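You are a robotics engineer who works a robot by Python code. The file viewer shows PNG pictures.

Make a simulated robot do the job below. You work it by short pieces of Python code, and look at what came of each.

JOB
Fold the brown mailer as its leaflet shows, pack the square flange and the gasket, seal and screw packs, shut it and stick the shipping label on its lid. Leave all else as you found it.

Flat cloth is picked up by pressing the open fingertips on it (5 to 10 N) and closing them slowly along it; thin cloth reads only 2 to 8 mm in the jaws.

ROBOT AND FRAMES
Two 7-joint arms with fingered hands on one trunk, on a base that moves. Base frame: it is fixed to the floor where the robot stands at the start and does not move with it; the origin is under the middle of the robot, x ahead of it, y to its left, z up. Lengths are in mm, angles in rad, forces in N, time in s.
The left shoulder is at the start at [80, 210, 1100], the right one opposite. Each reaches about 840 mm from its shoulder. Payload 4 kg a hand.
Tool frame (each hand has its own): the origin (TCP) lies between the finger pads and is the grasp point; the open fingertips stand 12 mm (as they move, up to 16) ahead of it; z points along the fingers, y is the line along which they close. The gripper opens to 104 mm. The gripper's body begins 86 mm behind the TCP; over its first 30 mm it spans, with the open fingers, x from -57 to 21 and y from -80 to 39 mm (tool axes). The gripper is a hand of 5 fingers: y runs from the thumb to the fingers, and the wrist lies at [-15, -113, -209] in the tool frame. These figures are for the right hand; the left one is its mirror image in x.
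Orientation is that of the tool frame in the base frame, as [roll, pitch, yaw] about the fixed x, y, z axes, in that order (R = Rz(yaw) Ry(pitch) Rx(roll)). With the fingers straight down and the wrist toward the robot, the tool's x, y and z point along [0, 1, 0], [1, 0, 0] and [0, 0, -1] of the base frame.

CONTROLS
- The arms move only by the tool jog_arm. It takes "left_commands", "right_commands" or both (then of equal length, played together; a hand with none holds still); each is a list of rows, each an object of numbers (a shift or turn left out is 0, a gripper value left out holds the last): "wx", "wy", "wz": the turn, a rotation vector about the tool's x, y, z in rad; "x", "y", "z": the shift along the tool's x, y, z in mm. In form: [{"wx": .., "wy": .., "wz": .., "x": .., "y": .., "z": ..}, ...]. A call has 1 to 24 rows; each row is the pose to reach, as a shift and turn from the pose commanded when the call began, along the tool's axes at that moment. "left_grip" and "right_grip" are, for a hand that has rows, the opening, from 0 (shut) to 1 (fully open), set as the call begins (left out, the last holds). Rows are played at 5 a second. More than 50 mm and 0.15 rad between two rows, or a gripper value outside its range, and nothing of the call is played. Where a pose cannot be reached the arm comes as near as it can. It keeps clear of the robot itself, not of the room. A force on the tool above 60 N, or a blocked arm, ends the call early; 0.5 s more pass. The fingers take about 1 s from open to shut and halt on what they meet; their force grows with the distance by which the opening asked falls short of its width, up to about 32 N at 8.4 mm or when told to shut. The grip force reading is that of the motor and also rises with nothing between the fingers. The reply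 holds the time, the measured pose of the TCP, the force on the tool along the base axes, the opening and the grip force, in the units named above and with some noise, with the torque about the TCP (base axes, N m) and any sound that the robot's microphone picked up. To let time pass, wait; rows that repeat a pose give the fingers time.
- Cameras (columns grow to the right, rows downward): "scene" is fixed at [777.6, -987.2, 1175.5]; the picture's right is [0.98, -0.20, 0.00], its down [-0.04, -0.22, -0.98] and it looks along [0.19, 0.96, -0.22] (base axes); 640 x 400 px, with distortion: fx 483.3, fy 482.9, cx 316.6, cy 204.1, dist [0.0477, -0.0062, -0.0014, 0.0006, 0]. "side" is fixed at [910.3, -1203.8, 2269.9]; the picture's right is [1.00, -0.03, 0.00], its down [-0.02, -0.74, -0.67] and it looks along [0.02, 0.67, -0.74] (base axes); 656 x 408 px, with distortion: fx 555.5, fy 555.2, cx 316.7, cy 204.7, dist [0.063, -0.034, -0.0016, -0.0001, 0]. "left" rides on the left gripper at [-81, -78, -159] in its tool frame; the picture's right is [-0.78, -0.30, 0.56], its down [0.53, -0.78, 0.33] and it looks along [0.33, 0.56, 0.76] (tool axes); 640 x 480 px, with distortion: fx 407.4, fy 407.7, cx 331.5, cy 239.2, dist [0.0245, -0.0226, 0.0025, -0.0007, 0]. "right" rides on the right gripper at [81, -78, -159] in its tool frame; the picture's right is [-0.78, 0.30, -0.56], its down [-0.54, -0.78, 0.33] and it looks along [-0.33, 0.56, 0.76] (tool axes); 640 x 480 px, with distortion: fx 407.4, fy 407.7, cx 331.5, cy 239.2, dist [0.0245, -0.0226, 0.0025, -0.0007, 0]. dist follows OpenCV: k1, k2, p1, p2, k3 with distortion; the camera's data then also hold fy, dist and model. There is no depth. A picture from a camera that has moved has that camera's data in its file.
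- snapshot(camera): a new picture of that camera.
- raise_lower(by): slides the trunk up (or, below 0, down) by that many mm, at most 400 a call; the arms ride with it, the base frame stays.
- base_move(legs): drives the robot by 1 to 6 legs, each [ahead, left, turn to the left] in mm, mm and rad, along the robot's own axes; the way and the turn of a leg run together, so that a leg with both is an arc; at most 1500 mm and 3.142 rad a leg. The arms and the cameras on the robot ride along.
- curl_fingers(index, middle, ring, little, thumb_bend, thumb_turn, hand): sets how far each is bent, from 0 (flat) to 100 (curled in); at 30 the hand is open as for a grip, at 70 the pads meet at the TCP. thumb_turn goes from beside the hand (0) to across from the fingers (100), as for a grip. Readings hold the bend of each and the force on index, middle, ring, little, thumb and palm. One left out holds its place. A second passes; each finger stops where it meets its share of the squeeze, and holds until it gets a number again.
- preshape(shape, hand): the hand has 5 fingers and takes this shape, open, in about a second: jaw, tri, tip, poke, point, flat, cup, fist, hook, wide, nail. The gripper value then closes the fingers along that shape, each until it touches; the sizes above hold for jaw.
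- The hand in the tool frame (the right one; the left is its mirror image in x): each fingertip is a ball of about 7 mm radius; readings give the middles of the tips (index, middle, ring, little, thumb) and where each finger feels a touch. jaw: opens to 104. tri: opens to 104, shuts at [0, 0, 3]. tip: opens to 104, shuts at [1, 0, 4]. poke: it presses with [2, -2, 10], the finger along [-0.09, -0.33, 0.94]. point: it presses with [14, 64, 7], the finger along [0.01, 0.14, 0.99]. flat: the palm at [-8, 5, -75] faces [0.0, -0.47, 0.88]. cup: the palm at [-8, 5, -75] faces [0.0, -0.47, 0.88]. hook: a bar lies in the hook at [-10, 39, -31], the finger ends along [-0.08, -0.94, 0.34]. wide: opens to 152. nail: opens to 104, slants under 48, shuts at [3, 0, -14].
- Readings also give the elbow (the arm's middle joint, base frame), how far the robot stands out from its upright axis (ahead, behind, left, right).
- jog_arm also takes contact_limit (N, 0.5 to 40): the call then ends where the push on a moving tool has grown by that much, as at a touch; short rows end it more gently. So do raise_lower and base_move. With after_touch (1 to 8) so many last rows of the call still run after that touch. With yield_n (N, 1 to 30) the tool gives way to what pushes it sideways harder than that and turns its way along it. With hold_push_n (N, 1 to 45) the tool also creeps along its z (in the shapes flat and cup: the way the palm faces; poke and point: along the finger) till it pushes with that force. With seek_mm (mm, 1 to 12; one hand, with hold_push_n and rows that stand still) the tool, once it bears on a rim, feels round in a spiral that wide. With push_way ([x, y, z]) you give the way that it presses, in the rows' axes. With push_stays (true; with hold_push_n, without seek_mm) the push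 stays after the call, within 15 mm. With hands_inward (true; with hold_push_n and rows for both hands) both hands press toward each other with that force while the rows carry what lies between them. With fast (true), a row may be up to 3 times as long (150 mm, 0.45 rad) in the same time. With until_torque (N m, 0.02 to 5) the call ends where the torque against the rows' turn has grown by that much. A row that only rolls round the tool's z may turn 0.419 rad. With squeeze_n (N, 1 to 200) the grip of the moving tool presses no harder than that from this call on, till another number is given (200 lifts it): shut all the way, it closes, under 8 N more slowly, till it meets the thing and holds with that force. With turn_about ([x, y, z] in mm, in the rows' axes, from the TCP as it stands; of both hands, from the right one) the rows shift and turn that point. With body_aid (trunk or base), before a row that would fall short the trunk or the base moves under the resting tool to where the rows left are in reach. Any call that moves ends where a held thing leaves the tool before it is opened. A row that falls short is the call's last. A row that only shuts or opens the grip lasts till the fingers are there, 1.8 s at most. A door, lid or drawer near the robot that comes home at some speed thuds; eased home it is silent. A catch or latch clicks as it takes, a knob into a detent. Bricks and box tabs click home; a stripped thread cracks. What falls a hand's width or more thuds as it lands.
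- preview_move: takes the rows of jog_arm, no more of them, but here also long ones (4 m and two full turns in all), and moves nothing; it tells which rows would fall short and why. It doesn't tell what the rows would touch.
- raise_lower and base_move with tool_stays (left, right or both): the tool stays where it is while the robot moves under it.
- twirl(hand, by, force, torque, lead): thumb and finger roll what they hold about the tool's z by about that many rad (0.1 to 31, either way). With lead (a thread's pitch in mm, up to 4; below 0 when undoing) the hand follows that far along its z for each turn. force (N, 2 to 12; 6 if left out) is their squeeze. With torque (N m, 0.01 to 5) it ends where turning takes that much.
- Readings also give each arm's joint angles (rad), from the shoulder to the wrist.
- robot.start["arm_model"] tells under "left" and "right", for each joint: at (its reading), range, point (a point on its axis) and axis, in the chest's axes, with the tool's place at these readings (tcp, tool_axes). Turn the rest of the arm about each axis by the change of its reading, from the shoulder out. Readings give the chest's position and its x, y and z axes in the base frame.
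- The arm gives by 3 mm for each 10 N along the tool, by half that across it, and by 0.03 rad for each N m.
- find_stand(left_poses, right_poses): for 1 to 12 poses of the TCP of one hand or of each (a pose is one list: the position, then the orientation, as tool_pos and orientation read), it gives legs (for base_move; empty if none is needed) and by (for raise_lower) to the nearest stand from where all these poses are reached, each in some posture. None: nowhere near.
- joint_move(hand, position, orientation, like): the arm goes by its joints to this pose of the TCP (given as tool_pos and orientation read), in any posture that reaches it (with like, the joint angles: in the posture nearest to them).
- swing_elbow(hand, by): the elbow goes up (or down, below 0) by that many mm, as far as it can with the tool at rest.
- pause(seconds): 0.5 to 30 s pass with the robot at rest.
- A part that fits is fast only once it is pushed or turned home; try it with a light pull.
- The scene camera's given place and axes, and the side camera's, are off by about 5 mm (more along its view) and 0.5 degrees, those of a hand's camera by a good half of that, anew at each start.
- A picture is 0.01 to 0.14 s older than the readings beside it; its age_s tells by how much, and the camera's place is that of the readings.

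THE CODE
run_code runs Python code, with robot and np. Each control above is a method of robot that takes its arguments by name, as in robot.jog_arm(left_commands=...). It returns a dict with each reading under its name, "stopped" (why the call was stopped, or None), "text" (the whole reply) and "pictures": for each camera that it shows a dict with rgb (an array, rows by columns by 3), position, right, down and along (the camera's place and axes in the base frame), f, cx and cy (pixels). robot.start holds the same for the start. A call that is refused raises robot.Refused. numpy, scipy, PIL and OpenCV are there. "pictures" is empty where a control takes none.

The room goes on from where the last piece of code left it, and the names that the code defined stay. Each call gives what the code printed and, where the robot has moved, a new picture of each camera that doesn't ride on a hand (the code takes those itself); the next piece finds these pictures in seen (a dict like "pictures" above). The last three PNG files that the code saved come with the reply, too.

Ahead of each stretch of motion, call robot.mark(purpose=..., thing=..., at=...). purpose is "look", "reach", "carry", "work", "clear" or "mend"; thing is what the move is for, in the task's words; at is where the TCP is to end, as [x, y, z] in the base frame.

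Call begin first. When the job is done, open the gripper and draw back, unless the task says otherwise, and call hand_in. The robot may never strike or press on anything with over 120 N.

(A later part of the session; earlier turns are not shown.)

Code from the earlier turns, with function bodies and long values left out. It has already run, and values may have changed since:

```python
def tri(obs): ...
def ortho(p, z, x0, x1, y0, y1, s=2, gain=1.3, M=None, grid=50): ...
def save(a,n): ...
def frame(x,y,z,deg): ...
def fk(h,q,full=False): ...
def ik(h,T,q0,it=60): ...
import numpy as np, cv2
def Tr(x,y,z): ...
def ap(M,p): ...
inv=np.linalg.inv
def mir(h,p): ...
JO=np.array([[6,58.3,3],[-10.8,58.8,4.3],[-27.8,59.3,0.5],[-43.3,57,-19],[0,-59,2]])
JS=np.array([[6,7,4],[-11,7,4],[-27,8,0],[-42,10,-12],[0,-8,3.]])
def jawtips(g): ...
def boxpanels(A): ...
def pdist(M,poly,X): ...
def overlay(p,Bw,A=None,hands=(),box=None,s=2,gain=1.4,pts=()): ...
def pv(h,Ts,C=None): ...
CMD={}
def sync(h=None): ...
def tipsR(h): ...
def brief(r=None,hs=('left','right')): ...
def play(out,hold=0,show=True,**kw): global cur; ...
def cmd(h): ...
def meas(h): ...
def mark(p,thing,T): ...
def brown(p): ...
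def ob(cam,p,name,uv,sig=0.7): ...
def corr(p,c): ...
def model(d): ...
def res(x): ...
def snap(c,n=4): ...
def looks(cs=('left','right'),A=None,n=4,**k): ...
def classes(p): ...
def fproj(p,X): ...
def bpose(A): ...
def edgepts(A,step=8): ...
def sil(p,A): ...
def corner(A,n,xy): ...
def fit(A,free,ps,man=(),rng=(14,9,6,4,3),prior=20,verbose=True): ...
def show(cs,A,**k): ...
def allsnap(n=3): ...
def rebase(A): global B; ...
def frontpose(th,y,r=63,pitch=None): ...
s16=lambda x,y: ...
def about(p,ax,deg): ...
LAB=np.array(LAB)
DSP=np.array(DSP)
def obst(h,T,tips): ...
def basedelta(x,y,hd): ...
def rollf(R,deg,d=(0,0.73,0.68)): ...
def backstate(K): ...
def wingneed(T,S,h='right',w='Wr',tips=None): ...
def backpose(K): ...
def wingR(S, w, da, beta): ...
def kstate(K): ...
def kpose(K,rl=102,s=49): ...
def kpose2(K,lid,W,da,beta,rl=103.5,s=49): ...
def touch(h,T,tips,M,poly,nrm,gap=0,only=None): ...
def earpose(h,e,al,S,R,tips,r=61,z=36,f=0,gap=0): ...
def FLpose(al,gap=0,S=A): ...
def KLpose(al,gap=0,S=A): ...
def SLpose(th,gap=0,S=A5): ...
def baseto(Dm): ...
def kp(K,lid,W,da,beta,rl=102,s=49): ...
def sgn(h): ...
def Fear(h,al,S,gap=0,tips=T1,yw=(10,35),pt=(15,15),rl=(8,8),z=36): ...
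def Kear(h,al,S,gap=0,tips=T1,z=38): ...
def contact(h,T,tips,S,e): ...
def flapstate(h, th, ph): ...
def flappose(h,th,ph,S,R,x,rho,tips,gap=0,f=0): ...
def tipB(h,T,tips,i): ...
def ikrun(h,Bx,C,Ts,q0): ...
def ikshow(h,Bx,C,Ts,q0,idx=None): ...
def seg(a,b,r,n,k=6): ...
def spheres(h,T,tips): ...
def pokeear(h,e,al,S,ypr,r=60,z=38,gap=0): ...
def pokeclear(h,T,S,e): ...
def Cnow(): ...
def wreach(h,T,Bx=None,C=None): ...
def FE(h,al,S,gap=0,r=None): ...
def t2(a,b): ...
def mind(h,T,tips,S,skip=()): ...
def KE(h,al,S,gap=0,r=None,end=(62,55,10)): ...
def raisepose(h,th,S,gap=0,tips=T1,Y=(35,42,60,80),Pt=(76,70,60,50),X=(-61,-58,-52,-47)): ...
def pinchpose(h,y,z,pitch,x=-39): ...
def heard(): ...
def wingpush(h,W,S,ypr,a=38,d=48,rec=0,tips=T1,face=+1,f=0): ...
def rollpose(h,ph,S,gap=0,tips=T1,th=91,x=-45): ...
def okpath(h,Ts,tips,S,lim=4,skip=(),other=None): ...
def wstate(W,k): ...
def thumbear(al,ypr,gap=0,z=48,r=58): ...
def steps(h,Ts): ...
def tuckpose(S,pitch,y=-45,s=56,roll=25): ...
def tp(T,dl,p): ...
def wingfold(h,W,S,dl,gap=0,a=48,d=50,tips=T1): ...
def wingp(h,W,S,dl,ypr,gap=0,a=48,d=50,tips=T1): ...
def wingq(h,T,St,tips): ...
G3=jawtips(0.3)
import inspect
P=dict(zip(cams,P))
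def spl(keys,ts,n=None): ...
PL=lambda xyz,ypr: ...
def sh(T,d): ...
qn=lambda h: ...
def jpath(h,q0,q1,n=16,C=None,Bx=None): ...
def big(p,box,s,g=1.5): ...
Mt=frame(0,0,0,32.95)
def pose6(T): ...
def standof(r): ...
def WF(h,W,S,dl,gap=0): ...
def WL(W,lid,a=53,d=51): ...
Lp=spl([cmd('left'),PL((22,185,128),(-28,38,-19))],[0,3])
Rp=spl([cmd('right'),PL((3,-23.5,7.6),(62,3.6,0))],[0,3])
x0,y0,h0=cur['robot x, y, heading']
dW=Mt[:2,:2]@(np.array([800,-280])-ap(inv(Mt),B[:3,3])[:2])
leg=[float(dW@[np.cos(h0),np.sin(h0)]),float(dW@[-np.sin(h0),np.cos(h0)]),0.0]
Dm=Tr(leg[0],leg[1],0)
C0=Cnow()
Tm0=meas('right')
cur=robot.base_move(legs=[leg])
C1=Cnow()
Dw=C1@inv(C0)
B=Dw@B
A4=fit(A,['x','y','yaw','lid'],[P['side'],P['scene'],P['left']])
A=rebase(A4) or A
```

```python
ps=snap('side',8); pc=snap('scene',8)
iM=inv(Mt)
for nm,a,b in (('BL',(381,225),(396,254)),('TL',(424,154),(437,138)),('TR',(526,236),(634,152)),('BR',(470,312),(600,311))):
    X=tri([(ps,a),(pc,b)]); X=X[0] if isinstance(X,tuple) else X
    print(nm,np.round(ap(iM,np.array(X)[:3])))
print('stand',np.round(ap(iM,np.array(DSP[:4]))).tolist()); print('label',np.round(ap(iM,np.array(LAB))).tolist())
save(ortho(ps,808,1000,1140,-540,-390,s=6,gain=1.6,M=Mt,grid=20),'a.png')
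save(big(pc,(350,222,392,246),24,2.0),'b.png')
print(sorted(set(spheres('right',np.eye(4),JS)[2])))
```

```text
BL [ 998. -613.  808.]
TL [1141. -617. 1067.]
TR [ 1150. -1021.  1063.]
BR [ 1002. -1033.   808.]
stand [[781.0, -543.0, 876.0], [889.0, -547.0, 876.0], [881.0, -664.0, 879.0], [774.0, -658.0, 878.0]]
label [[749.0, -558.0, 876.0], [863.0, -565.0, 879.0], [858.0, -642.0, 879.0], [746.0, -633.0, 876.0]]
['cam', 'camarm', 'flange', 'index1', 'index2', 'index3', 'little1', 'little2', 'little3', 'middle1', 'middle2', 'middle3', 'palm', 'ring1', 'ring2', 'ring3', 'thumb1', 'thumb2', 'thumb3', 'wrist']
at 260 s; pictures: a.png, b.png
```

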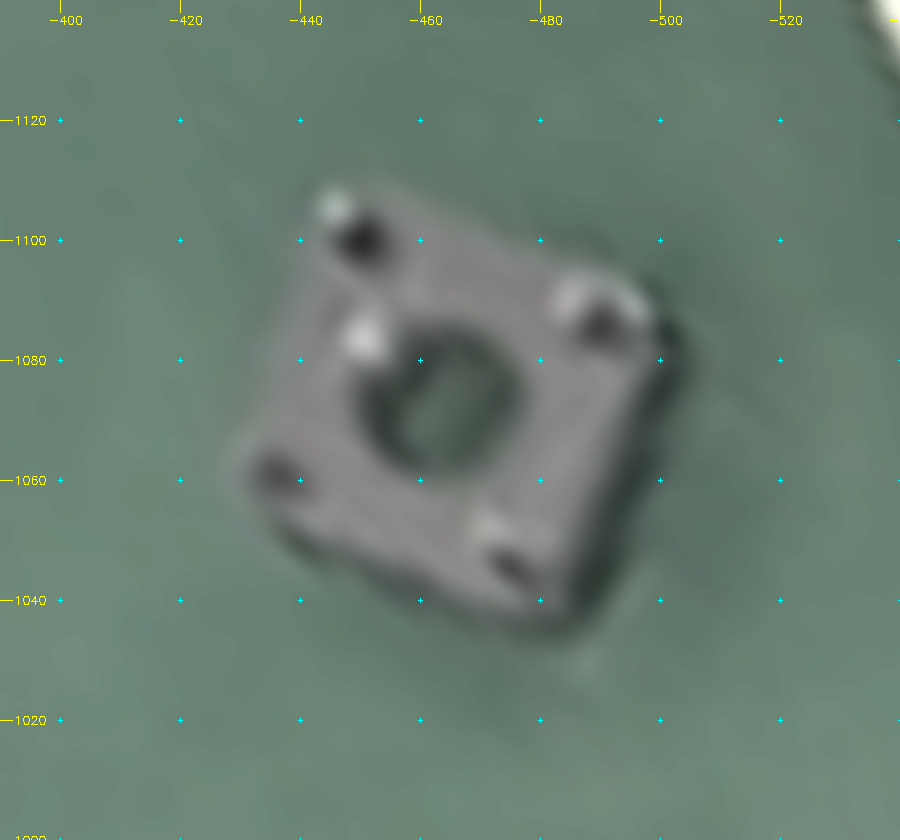

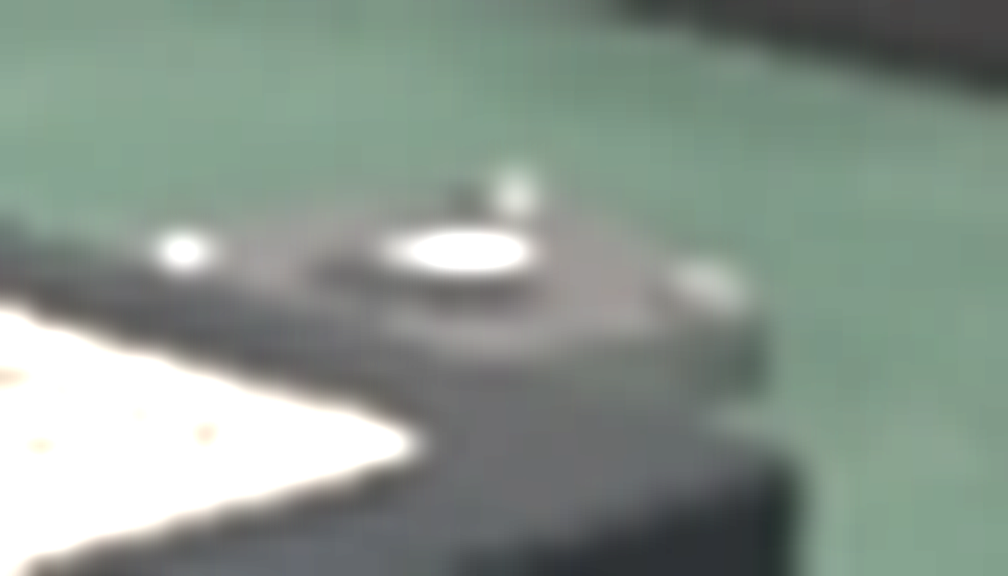

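```python
def boxd(X,lo,hi): 
    q=np.maximum(np.maximum(np.array(lo)-X,X-np.array(hi)),0); return np.linalg.norm(q,axis=1)
_e1=np.array([143,-4,259.]); _L=np.linalg.norm(_e1); _e1/=_L; _e2=np.array([4,-420,0.]); _e2-=_e1*(_e1@_e2); _e2/=np.linalg.norm(_e2)
def room(Xw):
    X=ap(iM,Xw); o={}
    o['stand']=boxd(X,(772,-665,800),(890,-542,880)); o['label']=boxd(X,(745,-643,872),(865,-557,881))
    Y=(X-np.array([998,-613,808.]))@np.array([_e1,_e2,np.cross(_e1,_e2)]).T
    o['leaflet']=boxd(Y,(-8,0,-3),(_L,420,3)); o['wall']=1205-X[:,0]
    o['table']=boxd(X,(518,-1100,768),(1195,200,800)); o['table2']=boxd(X,(600,225,780),(1300,1500,838))
    return o
def armsph(h,q,C):
    F,p,a=fk(h,q,True); S=[];R=[];N=[]
    for t in np.linspace(.3,1,4): S.append(p[1]+(p[3]-p[1])*t); R.append(48); N.append('upper')
    for s in (-20,20): S.append(p[3]+a[3]*s); R.append(55); N.append('elbow')
    for t in np.linspace(0,.85,7): S.append(p[4]+(p[5]-p[4])*t); R.append(42); N.append('fore')
    for s in (-15,15): S.append(p[5]+a[5]*s); R.append(42); N.append('wristh')
    return ap(C,np.array(S)),np.array(R,float),N
def allmin(h,Tw,tips,S,q=None,C=None,skip=(),Bx=None):
    Bx=B if Bx is None else Bx
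    Sp,Rr,N=spheres(h,Tw,tips); N=list(N)
    if q is not None:
        s2,r2,n2=armsph(h,q,C); Sp=np.vstack([Sp,s2]); Rr=np.r_[Rr,r2]; N+=n2
    best=(1e9,None,None); o=room(Sp); Sb=ap(inv(Bx),Sp)
    for k,(M,poly) in boxpanels(S).items(): o[k]=pdist(M,poly,Sb)
    for k,d in o.items():
        if k in skip: continue
        d=d-Rr; i=d.argmin()
        if d[i]<best[0]: best=(round(float(d[i]),1),k,N[i])
    return best
def chk(h,Tws,tips,S=None,C=None,q0=None,skip=(),v=True):
    S=A if S is None else S; C=Cnow() if C is None else C; q=qn(h) if q0 is None else q0; out=[]; qs=[]; em=0
    for T in Tws:
        q,e,a=ik(h,inv(C)@T,q); em=max(em,e); out.append(allmin(h,T,tips,S,q,C,skip)); qs.append(q)
    if v: print(h,[o[0] for o in out],min(out),'err %.1f'%em,'q',np.round(q,2).tolist(),'q4',np.round([min(x[3] for x in qs),max(x[3] for x in qs)],2),'elbow z',round(min(ap(C,fk(h,x,True)[1][3])[2] for x in qs)))
    return q,min(out)
TB=lambda xyz,ypr: inv(B)@Mt@PL(xyz,ypr)      # table-frame pose, in box frame
Wd=lambda Ts:[B@T for T in Ts]
C0=Cnow(); dT=np.array([165,65,0.]); Dw=Tr(*(Mt[:3,:3]@dT)); C1=Dw@C0
Rk=[cmd('right'),PL((15,-33,24),(55.4,4,0)),PL((-8,-28,62),(55,6,0)),PL((-42,-50,112),(56,10,0)),PL((-72,-125,138),(57,12,2)),PL((-50,-215,150),(58,8,3)),TB(np.array([1010,-472,955])-dT,(68,3,3))]
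Rp=spl(Rk,[0,1,3,5,8,11,14])
Lk=[cmd('left'),PL((62,215,135),(-29,29,-15)),TB(np.array([1060,125,905])-dT,(6,0,0))]
Lp=spl(Lk,[0,3,14])
print(steps('left',Lp),steps('right',Rp))
qL,_=chk('left',Wd(Lp),JO); qR,_=chk('right',Wd(Rp),JS,skip=('base','table'))
for h,T,q,tp_ in (('left',Lp[-1],qL,JO),('right',Rp[-1],qR,JS)):
    print(h,[allmin(h,Tr(*(Mt[:3,:3]@dT*t))@B@T,tp_,A,q,Tr(*(Mt[:3,:3]@dT*t))@C0) for t in (0,.33,.66,1)])
for rl in (-5,0,5):
    Tf=Mt@PL((1072,-464,811),(70,0,rl)); print(rl,np.round(ap(iM@Tf,JO),1)[:,2])
    chk('right',spl([Dw@B@Rp[-1],sh(Tf,(0,0,35)),Tf],[0,4,6]),JO,C=C1,q0=qR,skip=('table',))
Tg=Mt@PL((1119,140,811),(6,0,0)); chk('left',spl([Dw@B@Lp[-1],sh(Tg,(0,0,35)),Tg],[0,4,6]),JO,C=C1,q0=qL,skip=('table',))
```

```text
(np.float64(17.835448413363142), 0.07240104897784533) (np.float64(34.45389216087487), 0.035980454427826165)
left [31.7, 48.7, 63.0, 76.0, 89.4, 101.1, 104.7, 106.5, 106.6, 106.0, 104.6, 102.4, 99.3, 93.5] (31.7, 'lid', 'index3') err 0.0 q [0.81, 1.32, -1.12, 1.16, 0.95, -1.25, 0.31] q4 [1.2 1.7] elbow z 884
right [1.3, 13.7, 25.1, 30.6, 30.6, 28.6, 30.2, 39.3, 52.0, 68.3, 76.7, 67.4, 64.0, 63.8] (1.3, 'Wr', 'flange') err 0.0 q [0.8, 1.6, -1.38, 0.95, -1.05, 1.4, 2.14] q4 [0.9 1.8] elbow z 1063
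left [(93.5, 'table', 'middle3'), (93.5, 'table', 'middle3'), (93.5, 'table', 'middle3'), (75.7, 'wall', 'middle2')]
right [(63.8, 'stand', 'thumb3'), (66.6, 'stand', 'thumb3'), (94.6, 'stand', 'thumb3'), (112.8, 'leaflet', 'flange')]
-5 [807.5 807.7 812.9 833.7 809. ]
right [87.5, 70.2, 54.9, 48.1, 39.9, 33.2] (33.2, 'leaflet', 'wristh') err 0.0 q [0.6, 1.38, -1.47, 0.69, -1.18, 1.17, 1.85] q4 [0.7 0.9] elbow z 1042
0 [808.  806.7 810.5 830.  809. ]
right [84.5, 62.1, 42.4, 31.8, 23.7, 17.3] (17.3, 'leaflet', 'wrist') err 0.0 q [0.52, 1.39, -1.46, 0.52, -1.13, 1.27, 1.81] q4 [0.5 0.8] elbow z 1045
5 [808.5 805.8 808.1 826.2 809. ]
right [81.4, 53.6, 29.7, 14.9, 7.1, 0.9] (0.9, 'leaflet', 'wrist') err 0.0 q [0.41, 1.41, -1.44, 0.3, -1.09, 1.39, 1.76] q4 [0.3 0.8] elbow z 1049
left [52.7, 33.9, 21.3, 16.7, 16.7, 16.7] (16.7, 'wall', 'middle2') err 0.0 q [0.62, 1.25, -1.13, 0.73, 0.96, -0.97, 0.13] q4 [0.7 1. ] elbow z 998
at 260 s; pictures: none, as the robot has not moved
```

```python
mark('reach','square flange',inv(B)@Dw@B@Rp[-1])
r=play({'left':Lp,'right':Rp},left_grip=1.0)
assert r['stopped'] is None
print(np.round(tipsR('left'),1).tolist())
okb=[allmin(h,Tr(*(Mt[:3,:3]@dT*t))@B@meas(h),tp_,A,qn(h),Tr(*(Mt[:3,:3]@dT*t))@Cnow()) for h,tp_ in (('left',JO),('right',JS)) for t in (0,.5,1)]; print(okb)
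assert min(okb)[0]>35
def drive(dT,turn=0.0):
    global cur
    x0,y0,h0=cur['robot x, y, heading']; dW=Mt[:2,:2]@np.array(dT[:2],float); Ca=Cnow()
    cur=robot.base_move(legs=[[float(dW@[np.cos(h0),np.sin(h0)]),float(dW@[-np.sin(h0),np.cos(h0)]),float(turn)]])
    Dw=Cnow()@inv(Ca); Dw[2,3]=0
    for h in ('left','right'): CMD[h]=Dw@CMD[h]
    print(cur['stopped'],cur['time_s'],np.round(ap(iM,Cnow()[:3,3])),round(np.rad2deg(cur['robot x, y, heading'][2])-32.95,1))
drive(dT); brief()
allsnap(4)
save(big(P['left'],(0,0,640,480),2,1.3),'a.png'); save(big(P['right'],(0,0,640,480),2,1.3),'b.png')
save(ortho(P['left'],810,1050,1190,70,210,s=6,gain=1.3,M=Mt,grid=10),'c.png')
```

```text
t 263.7 stopped: None []
  left tcp [158.5 301.  102.6] ypr [-3.2 -0.  -0. ] cmd-meas [-0.7  3.7  0.9] F [0.3 0.8 0. ] w 96.6 ff [0.0, 0.1, 0.1, 0.1, 0.0, 0.1]
    tips [[215.8, 291.9, 99.6], [218.0, 308.4, 99.1], [218.1, 325.3, 102.8], [218.3, 340.7, 122.0], [99.5, 304.3, 100.8]] elbow [-214.  441.  212.] q [0.82, 1.32, -1.11, 1.18, 0.96, -1.26, 0.31]
  right tcp [  19.5 -278.   155.8] ypr [59.5  3.6  3. ] cmd-meas [-0.3 -0.1 -2.3] F [-0.1 -0.1 -0.8] w 0.0 ff [0.1, 0.1, 0.0, 0.0, 0.0, 0.0]
    tips [[12.8, -274.5, 152.4], [27.1, -280.3, 153.3], [45.7, -288.5, 154.4], [59.0, -296.8, 166.0], [21.7, -275.1, 156.9]] elbow [-321. -430.  299.] q [0.82, 1.6, -1.36, 0.98, -1.04, 1.4, 2.15]
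  note: ["left joints allow a turn about the tool's z of: [1.222, -1.745]", "right joints allow a turn about the tool's z of: [0.524, -0.698]"]
[[5.8, 57.7, 3.0], [-10.8, 59.0, 3.5], [-27.6, 58.1, -0.2], [-43.0, 57.4, -19.4], [0.1, -59.1, 1.8]]
[(91.7, 'tuck', 'cam'), (92.6, 'table', 'middle3'), (74.3, 'wall', 'middle2'), (66.0, 'stand', 'thumb3'), (79.2, 'stand', 'thumb3'), (113.1, 'leaflet', 'flange')]
None 266.4 [ 417. -233. 1097.] 1.7
t 266.4 stopped: None []
  left tcp [327.9 346.7 102.5] ypr [-2.8  0.   0.1] cmd-meas [-2.1  3.2  1. ] F [-0.4 -0.3 -0.5] w 96.6 ff [0.0, 0.2, 0.0, 0.0, 0.0, 0.0]
    tips [[385.2, 338.0, 99.5], [387.3, 354.5, 99.1], [387.3, 371.4, 102.8], [387.3, 386.7, 122.0], [268.8, 349.5, 100.7]] elbow [-47. 484. 213.] q [0.82, 1.32, -1.11, 1.18, 0.95, -1.26, 0.32]
  right tcp [ 192.1 -230.9  155.9] ypr [59.9  3.8  2.9] cmd-meas [-1.4 -2.8 -2.4] F [ 0.4 -0.8 -0.3] w 0.0 ff [0.0, 0.0, 0.0, 0.1, 0.0, 0.0]
    tips [[185.4, -227.5, 152.5], [199.7, -233.2, 153.4], [218.4, -241.2, 154.6], [231.7, -249.5, 166.2], [194.3, -228.0, 157.0]] elbow [-146. -381.  302.] q [0.82, 1.6, -1.36, 0.98, -1.04, 1.4, 2.15]
at 276 s; pictures: scene, side, a.png, b.png, c.png
```

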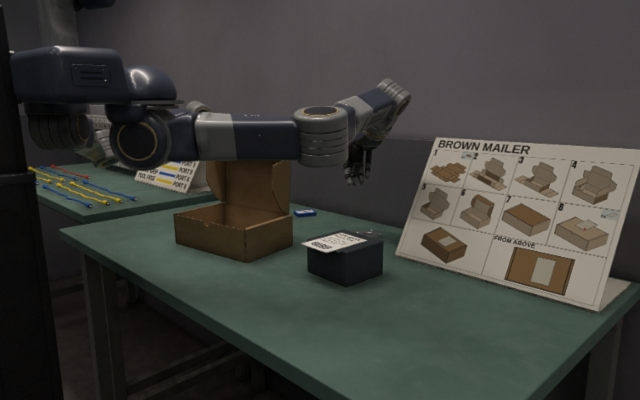

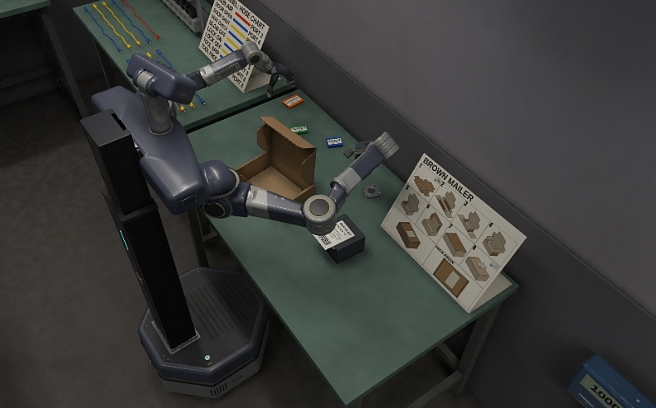

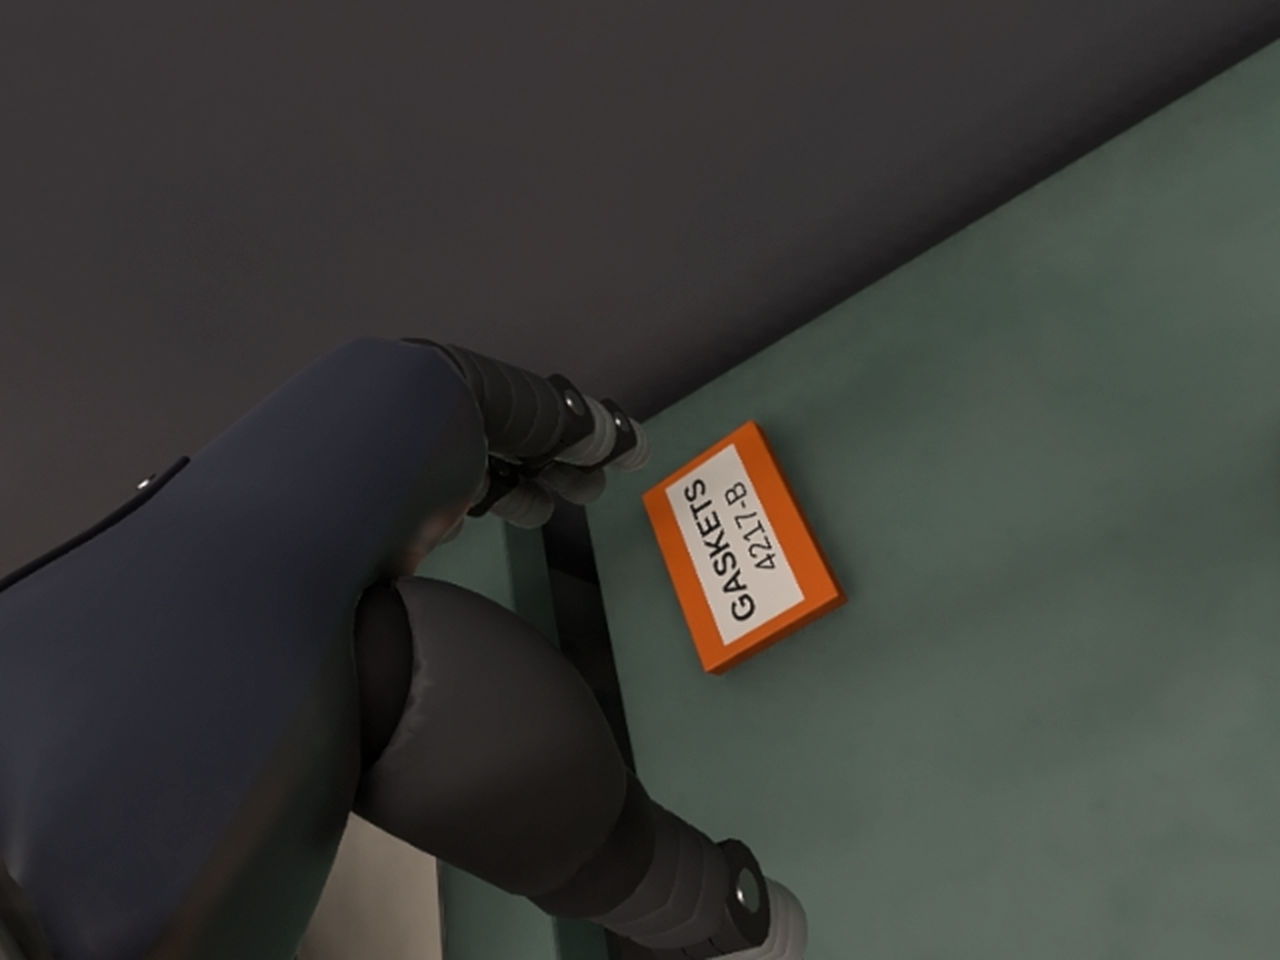

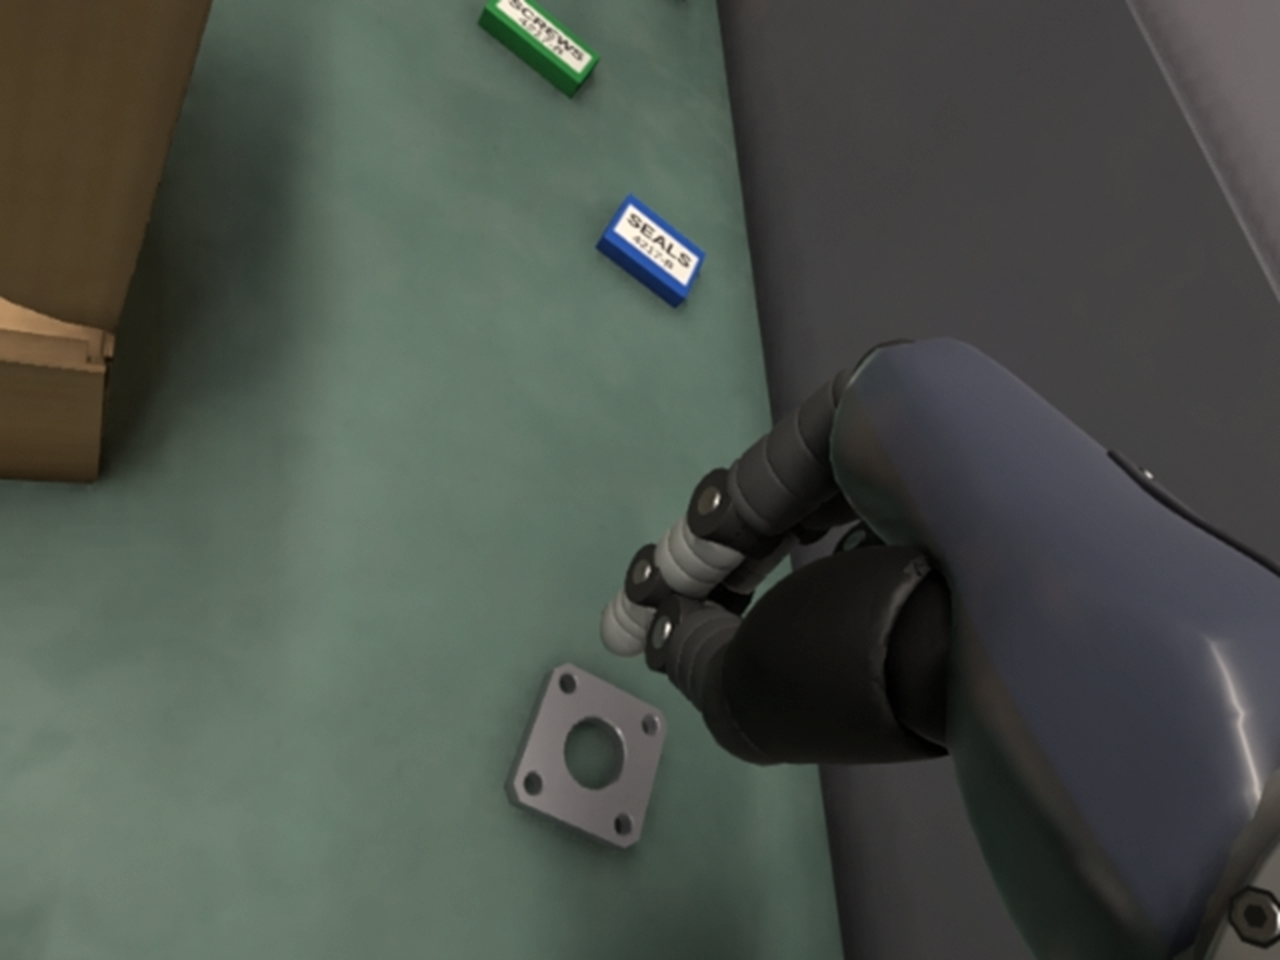

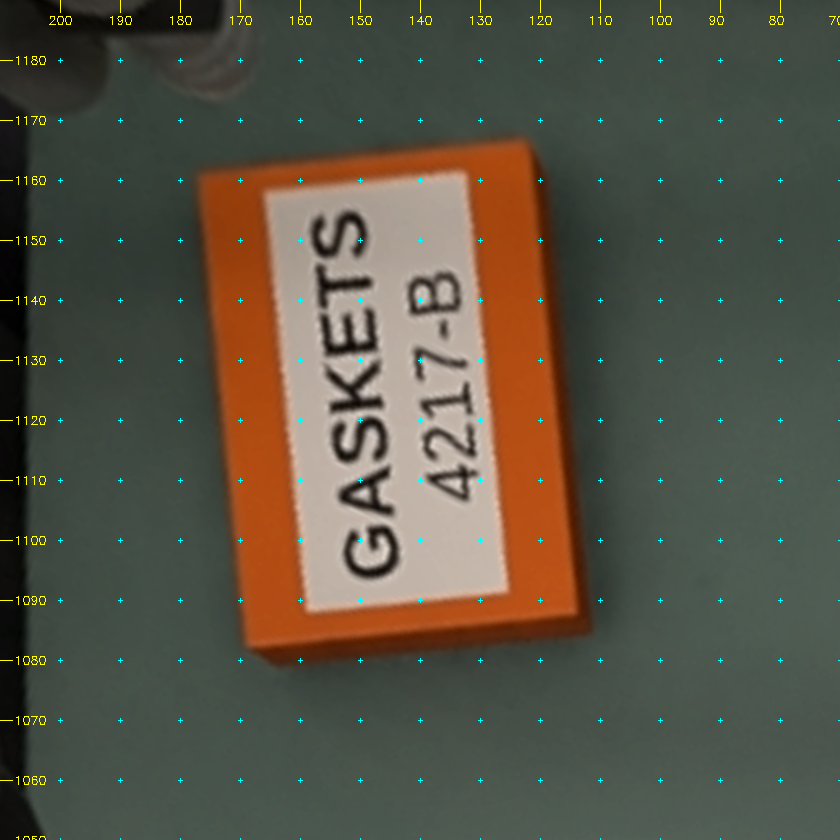

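```python
PK2=P['right']; PK3=P['left']
save(ortho(PK2,810,1010,1140,-530,-400,s=6,gain=1.4,M=Mt,grid=10),'a.png')
save(ortho(PK2,814,970,1170,-230,20,s=4.5,gain=1.4,M=Mt,grid=10),'b.png')
print(np.round(ap(iM,np.array(PK2['position']))),np.round(ap(iM,np.array(PK3['position']))))
A4=fit(A,['x','y','yaw','lid'],[P['side'],P['scene'],P['right']])
save(overlay(P['scene'],B@bpose(A4),A4,box=(160,130,320,280),s=7),'c.png')
```

```text
[ 906. -520. 1119.] [ 991.   39. 1061.]
fit {'x': '2.4(0.3)', 'y': '2.0(0.3)', 'yaw': '-0.2(0.1)', 'lid': '-1.1(0.2)'} n [207, 272, 12] med 0.59
at 276 s; pictures: a.png, b.png, c.png
```

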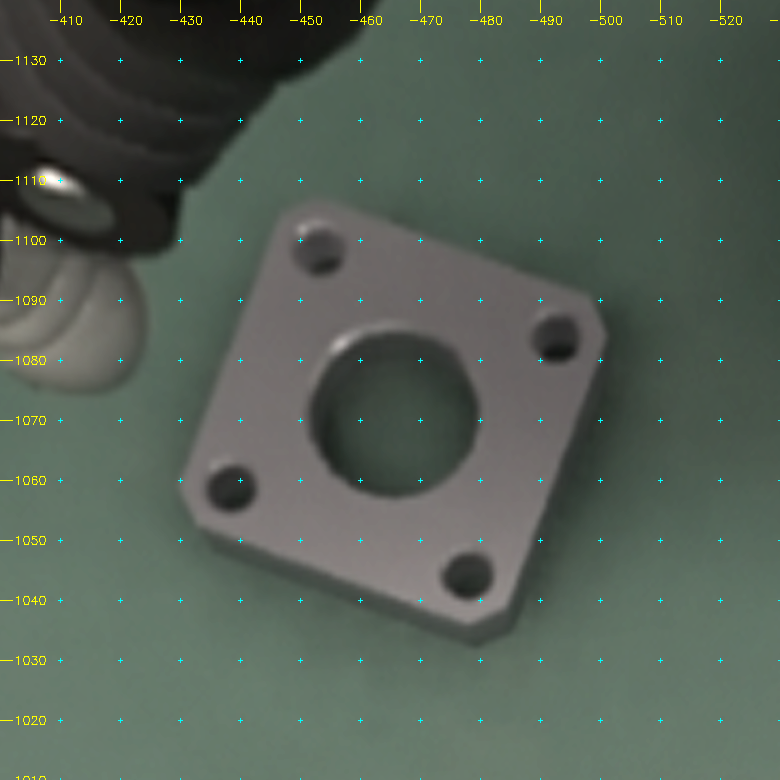

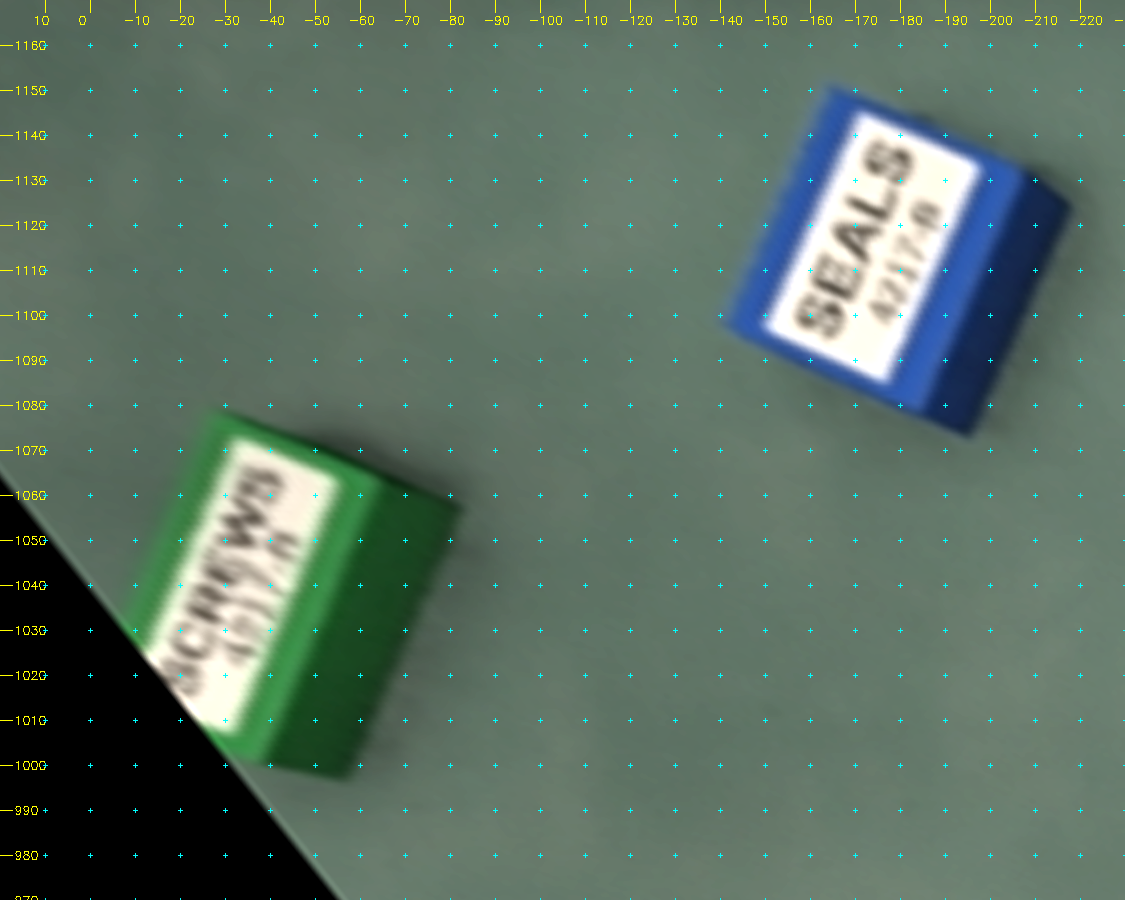

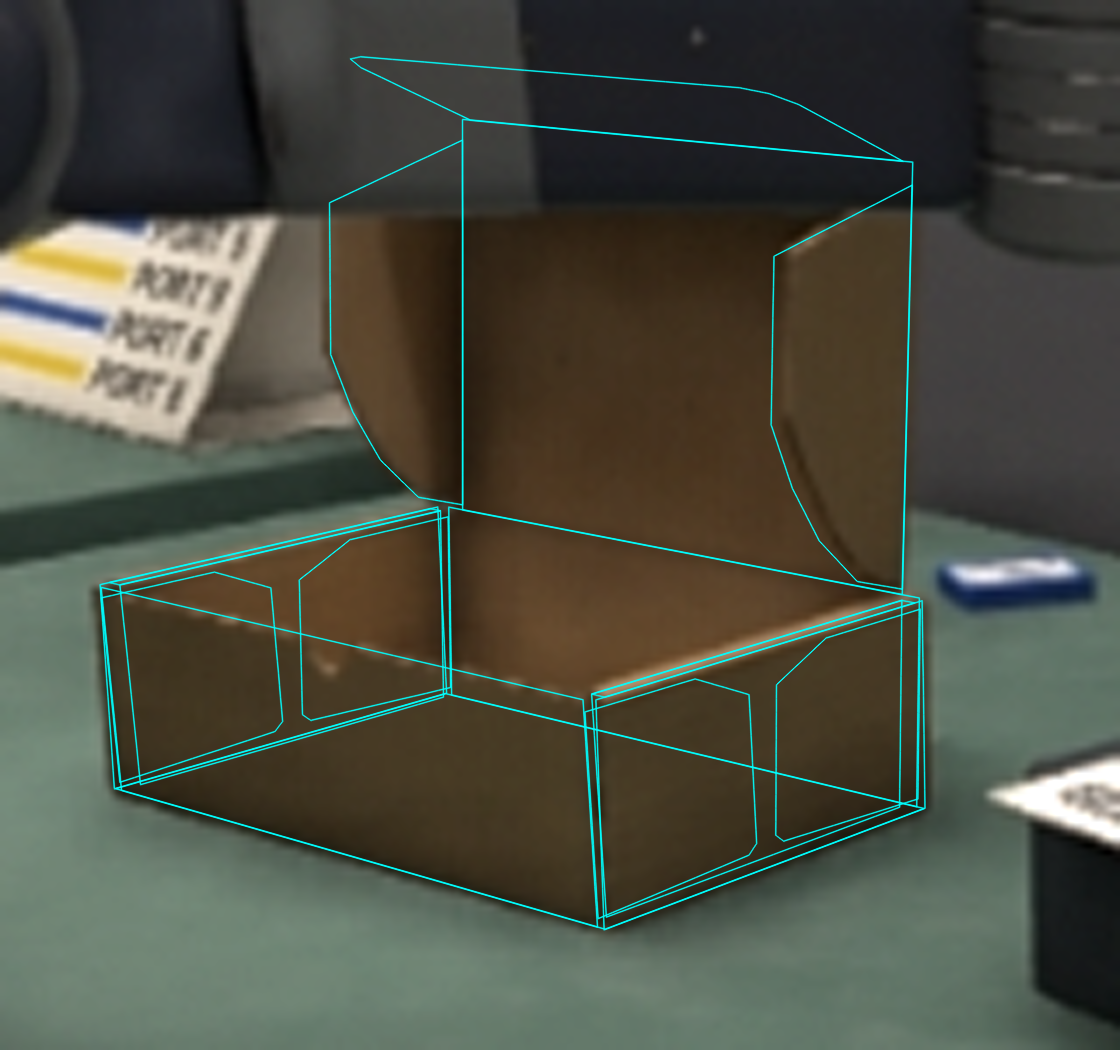

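```python
A['Wr']=86; A['lid']=-1.5
IT={'flange':dict(h='right',L=58,W=58,H=8,c=(1072.5,-465.3),yaw=69.6,roll=-3),
    'gasket':dict(h='left',L=80,W=55,H=10,c=(1124.5,145.5),yaw=5.7,roll=3),
    'seals':dict(h='left',L=58,W=47,H=11,c=(1116.7,-170.8),yaw=-22.5,roll=3),
    'screws':dict(h='left',L=68,W=41,H=13,c=(1040.4,-31.4),yaw=-23,roll=3)}
def grasp(n):
    d=IT[n]; return PL((0,sgn(d['h'])*4,11.2),(0,0,d['roll']))
for n in ('flange','gasket'): print(n,np.round(ap(grasp(n),np.array([mir(IT[n]['h'],t) for t in jawtips(IT[n]['L']/104)])),1).tolist())
import time, itertools
t0=time.time()
PAN={k:v for k,v in boxpanels(A).items() if k in ('F','K','lid','tuck','Wl','Wr','Il','Ir')}; print(list(boxpanels(A)))
def corners(n,x,y,yw):
    d=IT[n]; return ap(frame(x,y,0,yw),np.array([[a*d['L']/2,b*d['W']/2,0] for a,b in ((1,1),(-1,1),(-1,-1),(1,-1))]))[:,:2]
CAND={}
for n,d in IT.items():
    h=d['h']; Sp,Rr,N=spheres(h,grasp(n),jawtips((d['L']+14)/104)); c=[]
    for yw in (range(30,91,10) if h=='right' else range(-90,1,10)):
        for x in range(-50,21,5):
            for y in range(-80,81,5):
                cs=corners(n,x,y,yw); m=min(102-abs(cs[:,1]).max(),cs[:,0].min()+71,74-cs[:,0].max())
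                if m<0: continue
                X=ap(frame(x,y,1.5,yw),Sp); XX=np.vstack([X,X+[-2,0,35],X+[-min(15,max(0,x+40)),0,75]]); RR=np.tile(Rr,3)
                cl=min((pdist(M,poly,XX)-RR).min() for M,poly in PAN.values())
                if cl>=6: k=X[:,2]-Rr<16; c.append((x,y,yw,cl,cs,X[k],Rr[k]))
    CAND[n]=c; print(n,len(c),round(time.time()-t0))
```

```text
flange [[35.6, 9.8, 7.4], [35.9, -7.1, 7.6], [36.6, -23.4, 12.4], [36.2, -37.8, 29.3], [-36.4, 3.9, 8.8]]
gasket [[46.5, -9.8, 7.7], [46.8, 7.1, 7.5], [47.5, 23.6, 12.3], [46.2, 38.0, 30.8], [-47.2, -3.9, 9.0]]
['base', 'F', 'Fl', 'Fr', 'K', 'Kl', 'Kr', 'lid', 'Wl', 'Wr', 'tuck', 'Sl', 'Tl', 'Il', 'Sr', 'Tr', 'Ir']
flange 957 13
gasket 774 28
seals 1360 47
screws 1150 66
at 276 s; pictures: none, as the robot has not moved
```

```python
def gap2(a,b):
    g=-1e9
    for p_,q_ in ((a,b),(b,a)):
        for i in range(4):
            e=p_[(i+1)%4]-p_[i]; nrm=np.array([e[1],-e[0]])/np.hypot(*e); g=max(g,((q_-p_[i])@nrm).min())
    return g
def fing(c,n2,c2):
    d=IT[n2]; Y=ap(inv(frame(c2[0],c2[1],1.5,c2[2])),c[5])
    return (boxd(Y,(-d['L']/2,-d['W']/2,0),(d['L']/2,d['W']/2,d['H']))-c[6]).min()
order=['flange','gasket','seals','screws']; rng=np.random.default_rng(0)
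def score(cs):
    s=min(c[3] for c in cs)*0.6
    for i in range(4):
        for j in range(i):
            s=min(s,gap2(cs[i][4],cs[j][4]),fing(cs[i],order[j],cs[j])+1)
    return s
t0=time.time(); res=[]
while time.time()-t0<70:
    cs=[CAND[n][rng.integers(len(CAND[n]))] for n in order]; s=score(cs)
    for it in range(500):
        i=rng.integers(4); L_=CAND[order[i]]; c=L_[rng.integers(len(L_))]
        if it>100 and rng.random()<.8:
            for _ in range(60):
                c=L_[rng.integers(len(L_))]
                if abs(c[0]-cs[i][0])<=10 and abs(c[1]-cs[i][1])<=15 and abs(c[2]-cs[i][2])<=20: break
        c2=cs[:i]+[c]+cs[i+1:]; s2=score(c2)
        if s2>=s: cs,s=c2,s2
    res.append((s,[c[:4] for c in cs]))
res.sort(key=lambda r:-r[0])
for s,c in res[:8]: print(round(s,1),[(a,b,y,round(float(cl))) for a,b,y,cl in c])
```

```text
-3.9 [(0, 45, 60, 10), (5, -70, 0, 7), (5, -15, 0, 10), (-45, -5, -90, 8)]
-4.0 [(-30, -60, 70, 12), (0, -15, -20, 9), (5, 40, -10, 10), (-45, 55, -90, 8)]
-5.1 [(10, 0, 60, 7), (5, -70, 0, 7), (-15, 65, -30, 7), (-45, -10, -90, 8)]
-5.1 [(10, 45, 60, 7), (5, -15, -10, 7), (-5, -65, -20, 13), (-45, 50, -90, 8)]
-5.1 [(10, -10, 60, 7), (0, 55, -20, 9), (0, -65, -10, 15), (-45, -5, -90, 8)]
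-5.6 [(5, -5, 60, 12), (5, -70, 0, 7), (-45, 25, -90, 8), (5, 60, -30, 6)]
-6.2 [(-5, -10, 70, 15), (0, -70, 0, 7), (5, 50, -60, 9), (-45, 45, -90, 8)]
-6.2 [(5, 15, 30, 9), (5, -70, 0, 7), (-30, 60, -70, 12), (-40, -15, -80, 7)]
at 276 s; pictures: none, as the robot has not moved
```

```python
def grasp(n,roll=None):
    d=IT[n]; h=d['h']; roll=d['roll'] if roll is None else roll
    T=PL((0,sgn(h)*3,0),(0,0,roll)); tp_=ap(T,np.array([mir(h,t) for t in jawtips(d['L']/104)]))
    T[2,3]=7.5-tp_[:,2].min(); return T
from scipy.ndimage import map_coordinates
gx,gy,gz=np.arange(-260,181,3.),np.arange(-280,281,3.),np.arange(-6,420,3.)
G=np.stack(np.meshgrid(gx,gy,gz,indexing='ij'),-1).reshape(-1,3); t0=time.time()
SDF=np.min([np.concatenate([pdist(M,poly,G[i:i+400000]) for i in range(0,len(G),400000)]) for M,poly in PAN.values()],0).reshape(len(gx),len(gy),len(gz)); print(time.time()-t0)
sdf=lambda X: map_coordinates(SDF,((X-[gx[0],gy[0],gz[0]])/3).T,order=1,mode='nearest')
CAND={}
for n,d in IT.items():
    h=d['h']; c=[]
    for rl in ((-3,-8) if n=='flange' else (3,9,15)):
      Sp,Rr,N=spheres(h,grasp(n,rl),jawtips((d['L']+12)/104)); RR=np.tile(Rr,3)
      for yw in (range(30,91,10) if h=='right' else range(-90,1,10)):
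        for x in range(-50,51,4):
            for y in range(-80,81,5):
                cs=corners(n,x,y,yw); m=min(103-abs(cs[:,1]).max(),cs[:,0].min()+70,73-cs[:,0].max())
                if m<0: continue
                X=ap(frame(x,y,1.5,yw),Sp); XX=np.vstack([X,X+[-min(5,max(0,x+40)),0,35],X+[-min(25,max(0,x+40)),0,75]])
                cl=(sdf(XX)-RR).min()
                if cl>=7: k=X[:,2]-Rr<16; c.append((x,y,yw,cl,cs,X[k],Rr[k],rl))
    CAND[n]=c; print(n,len(c),round(time.time()-t0),max(k[0] for k in c))
```

```text
24.74668550491333
flange 2292 27 14
gasket 2355 31 22
seals 4510 37 22
screws 3541 43 22
at 276 s; pictures: none, as the robot has not moved
```

```python
KEY={n:np.array([[c[0],c[1],c[2],c[7]] for c in CAND[n]],float) for n in order}
def score(cs):
    v=[c[3]*0.6 for c in cs]
    for i in range(4):
        for j in range(i):
            v+= [gap2(cs[i][4],cs[j][4]),fing(cs[i],order[j],cs[j])+1]
    v=np.array(v); return -2*np.log(np.exp(-v/2).sum()),v.min()
t0=time.time(); res=[]
while time.time()-t0<100:
    ix=[rng.integers(len(CAND[n])) for n in order]; get=lambda ix:[CAND[n][i] for n,i in zip(order,ix)]; s=score(get(ix))
    for it in range(900):
        i=rng.integers(4); K_=KEY[order[i]]
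        if it<150 or rng.random()<.1: j=rng.integers(len(K_))
        else: j=rng.choice(np.where((abs(K_-K_[ix[i]])<=[8,10,10,6]).all(1))[0])
        i2=ix[:i]+[j]+ix[i+1:]; s2=score(get(i2))
        if s2[0]>=s[0]: ix,s=i2,s2
    res.append((s,[(c[0],c[1],c[2],c[7],round(float(c[3]))) for c in get(ix)]))
res.sort(key=lambda r:-r[0][0]); print(len(res))
for s,c in res[:8]: print(np.round(s,1),c)
```

```text
68
[1.3 3.2] [(-38, -55, 90, -3, 12), (-42, 40, -90, 3, 12), (22, -35, -80, 15, 10), (18, 60, -70, 15, 7)]
[1.2 3.7] [(-38, -55, 90, -3, 12), (14, 50, -80, 15, 7), (22, -45, -80, 15, 8), (-46, 40, -90, 3, 8)]
[1.  3.7] [(-38, -55, 90, -3, 12), (10, 50, -80, 15, 9), (22, -45, -80, 15, 8), (-46, 35, -90, 3, 8)]
[0.7 2.3] [(-38, -55, 90, -3, 12), (22, -30, -80, 15, 9), (14, 65, -60, 15, 9), (-46, 35, -90, 3, 8)]
[0.2 1.9] [(-38, 35, 90, -3, 13), (22, -40, -80, 15, 9), (-46, -45, -90, 3, 8), (18, 60, -70, 15, 7)]
[0.  0.5] [(-38, -55, 90, -3, 12), (-42, 45, -90, 3, 12), (18, 60, -70, 15, 9), (22, -40, -80, 15, 9)]
[-0.1  0.5] [(-38, -55, 90, -3, 12), (-42, 40, -90, 3, 12), (18, 60, -70, 15, 9), (22, -40, -80, 15, 9)]
[-0.2  0.6] [(-38, -55, 90, -3, 12), (22, -40, -80, 15, 9), (-46, 50, -90, 3, 8), (14, 60, -70, 15, 8)]
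at 276 s; pictures: none, as the robot has not moved
```

```python
IT['seals']['roll']=15; IT['screws']['roll']=15
def itemT(n): d=IT[n]; return inv(B)@Mt@frame(d['c'][0],d['c'][1],800,d['yaw'])
Gf=itemT('flange')@grasp('flange'); Gg=itemT('gasket')@grasp('gasket')
Rp=spl([cmd('right'),sh(Gf,(-8,0,62)),sh(Gf,(0,0,22)),sh(Gf,(0,0,7)),sh(Gf,(0,0,1.5))],[0,4,6,7,8])
Lp=spl([cmd('left'),sh(Gg,(-6,0,48)),sh(Gg,(0,0,20)),sh(Gg,(0,0,7)),sh(Gg,(0,0,1.5))],[0,4,6,7,8])
print(steps('left',Lp),steps('right',Rp))
_,m1=chk('left',Wd(Lp),JO,skip=('table',)); _,m2=chk('right',Wd(Rp),jawtips(.8),skip=('table',))
a=pv('left',Wd(Lp))['text']; b=pv('right',Wd(Rp))['text']; print(a[:30],b[:30])
assert m1[0]>8 and m2[0]>15 and a.startswith('every') and b.startswith('every')
mark('reach','square flange and gasket pack',Gf)
r=play({'left':Lp,'right':Rp},right_grip=0.8)
for h,n in (('right','flange'),('left','gasket')):
    print(n,np.round(ap(inv(B@itemT(n)),np.array(cur[h+'_fingertips'])),1).tolist())
allsnap(3)
save(big(P['left'],(160,120,560,480),3,1.5),'a.png'); save(big(P['right'],(100,120,500,480),3,1.5),'b.png')
```

```text
(np.float64(25.763719325476035), 0.013387903482905817) (np.float64(27.71312826876054), 0.029649228212044982)
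left [58.2, 39.0, 24.8, 16.7, 12.6, 10.8, 10.8, 10.8] (10.8, 'wall', 'middle2') err 0.0 q [0.58, 1.28, -1.14, 0.69, 0.93, -0.96, 0.13] q4 [0.7 1. ] elbow z 1004
right [97.4, 82.7, 72.1, 61.8, 48.6, 38.5, 32.2, 29.9] (29.9, 'leaflet', 'wrist') err 0.0 q [0.6, 1.39, -1.46, 0.66, -1.17, 1.21, 1.86] q4 [0.7 0.9] elbow z 1041
every row is in reach
left fin every row is in reach
right fi
t 281.7 stopped: None []
  left tcp [400.2 346.9  12.8] ypr [-3.4 -0.   3. ] cmd-meas [-2.8  5.2 -1.6] F [ 0.3 -0.5  0.2] w 96.6 ff [0.0, 0.1, 0.0, 0.0, 0.0, 0.0]
    tips [[457.5, 337.9, 9.5], [459.7, 354.4, 9.8], [459.8, 371.0, 14.4], [460.0, 385.4, 34.4], [341.2, 350.3, 11.0]] elbow [ -9. 428. 201.] q [0.58, 1.28, -1.15, 0.71, 0.93, -0.98, 0.14]
  right tcp [ 252.9 -238.3   16.6] ypr [61.4  0.5 -2.9] cmd-meas [-0.6 -1.5 -5.3] F [ 0.1 -0.2 -0.1] w 83.9 ff [0.1, 0.0, 0.0, 0.1, 0.1, 0.0]
    tips [[270.6, -193.0, 13.5], [286.0, -200.4, 14.2], [301.0, -209.1, 18.1], [313.8, -215.6, 33.6], [230.0, -280.1, 13.8]] elbow [-103. -342.  241.] q [0.62, 1.4, -1.46, 0.69, -1.16, 1.21, 1.87]
  note: ["left joints allow a turn about the tool's z of: [0.524, -1.047]", "right joints allow a turn about the tool's z of: [0.698, -0.349]"]
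flange [[108.0, 1150.8, -796.8], [112.5, 1167.3, -796.6], [116.0, 1184.5, -799.6], [119.7, 1199.1, -814.3], [15.7, 1177.7, -797.7]]
gasket [[-1101.9, 15.6, -797.0], [-1088.1, 6.2, -796.5], [-1075.5, -5.0, -800.2], [-1064.0, -15.1, -819.4], [-1170.4, -79.2, -798.2]]
at 289 s; pictures: scene, side, a.png, b.png
```

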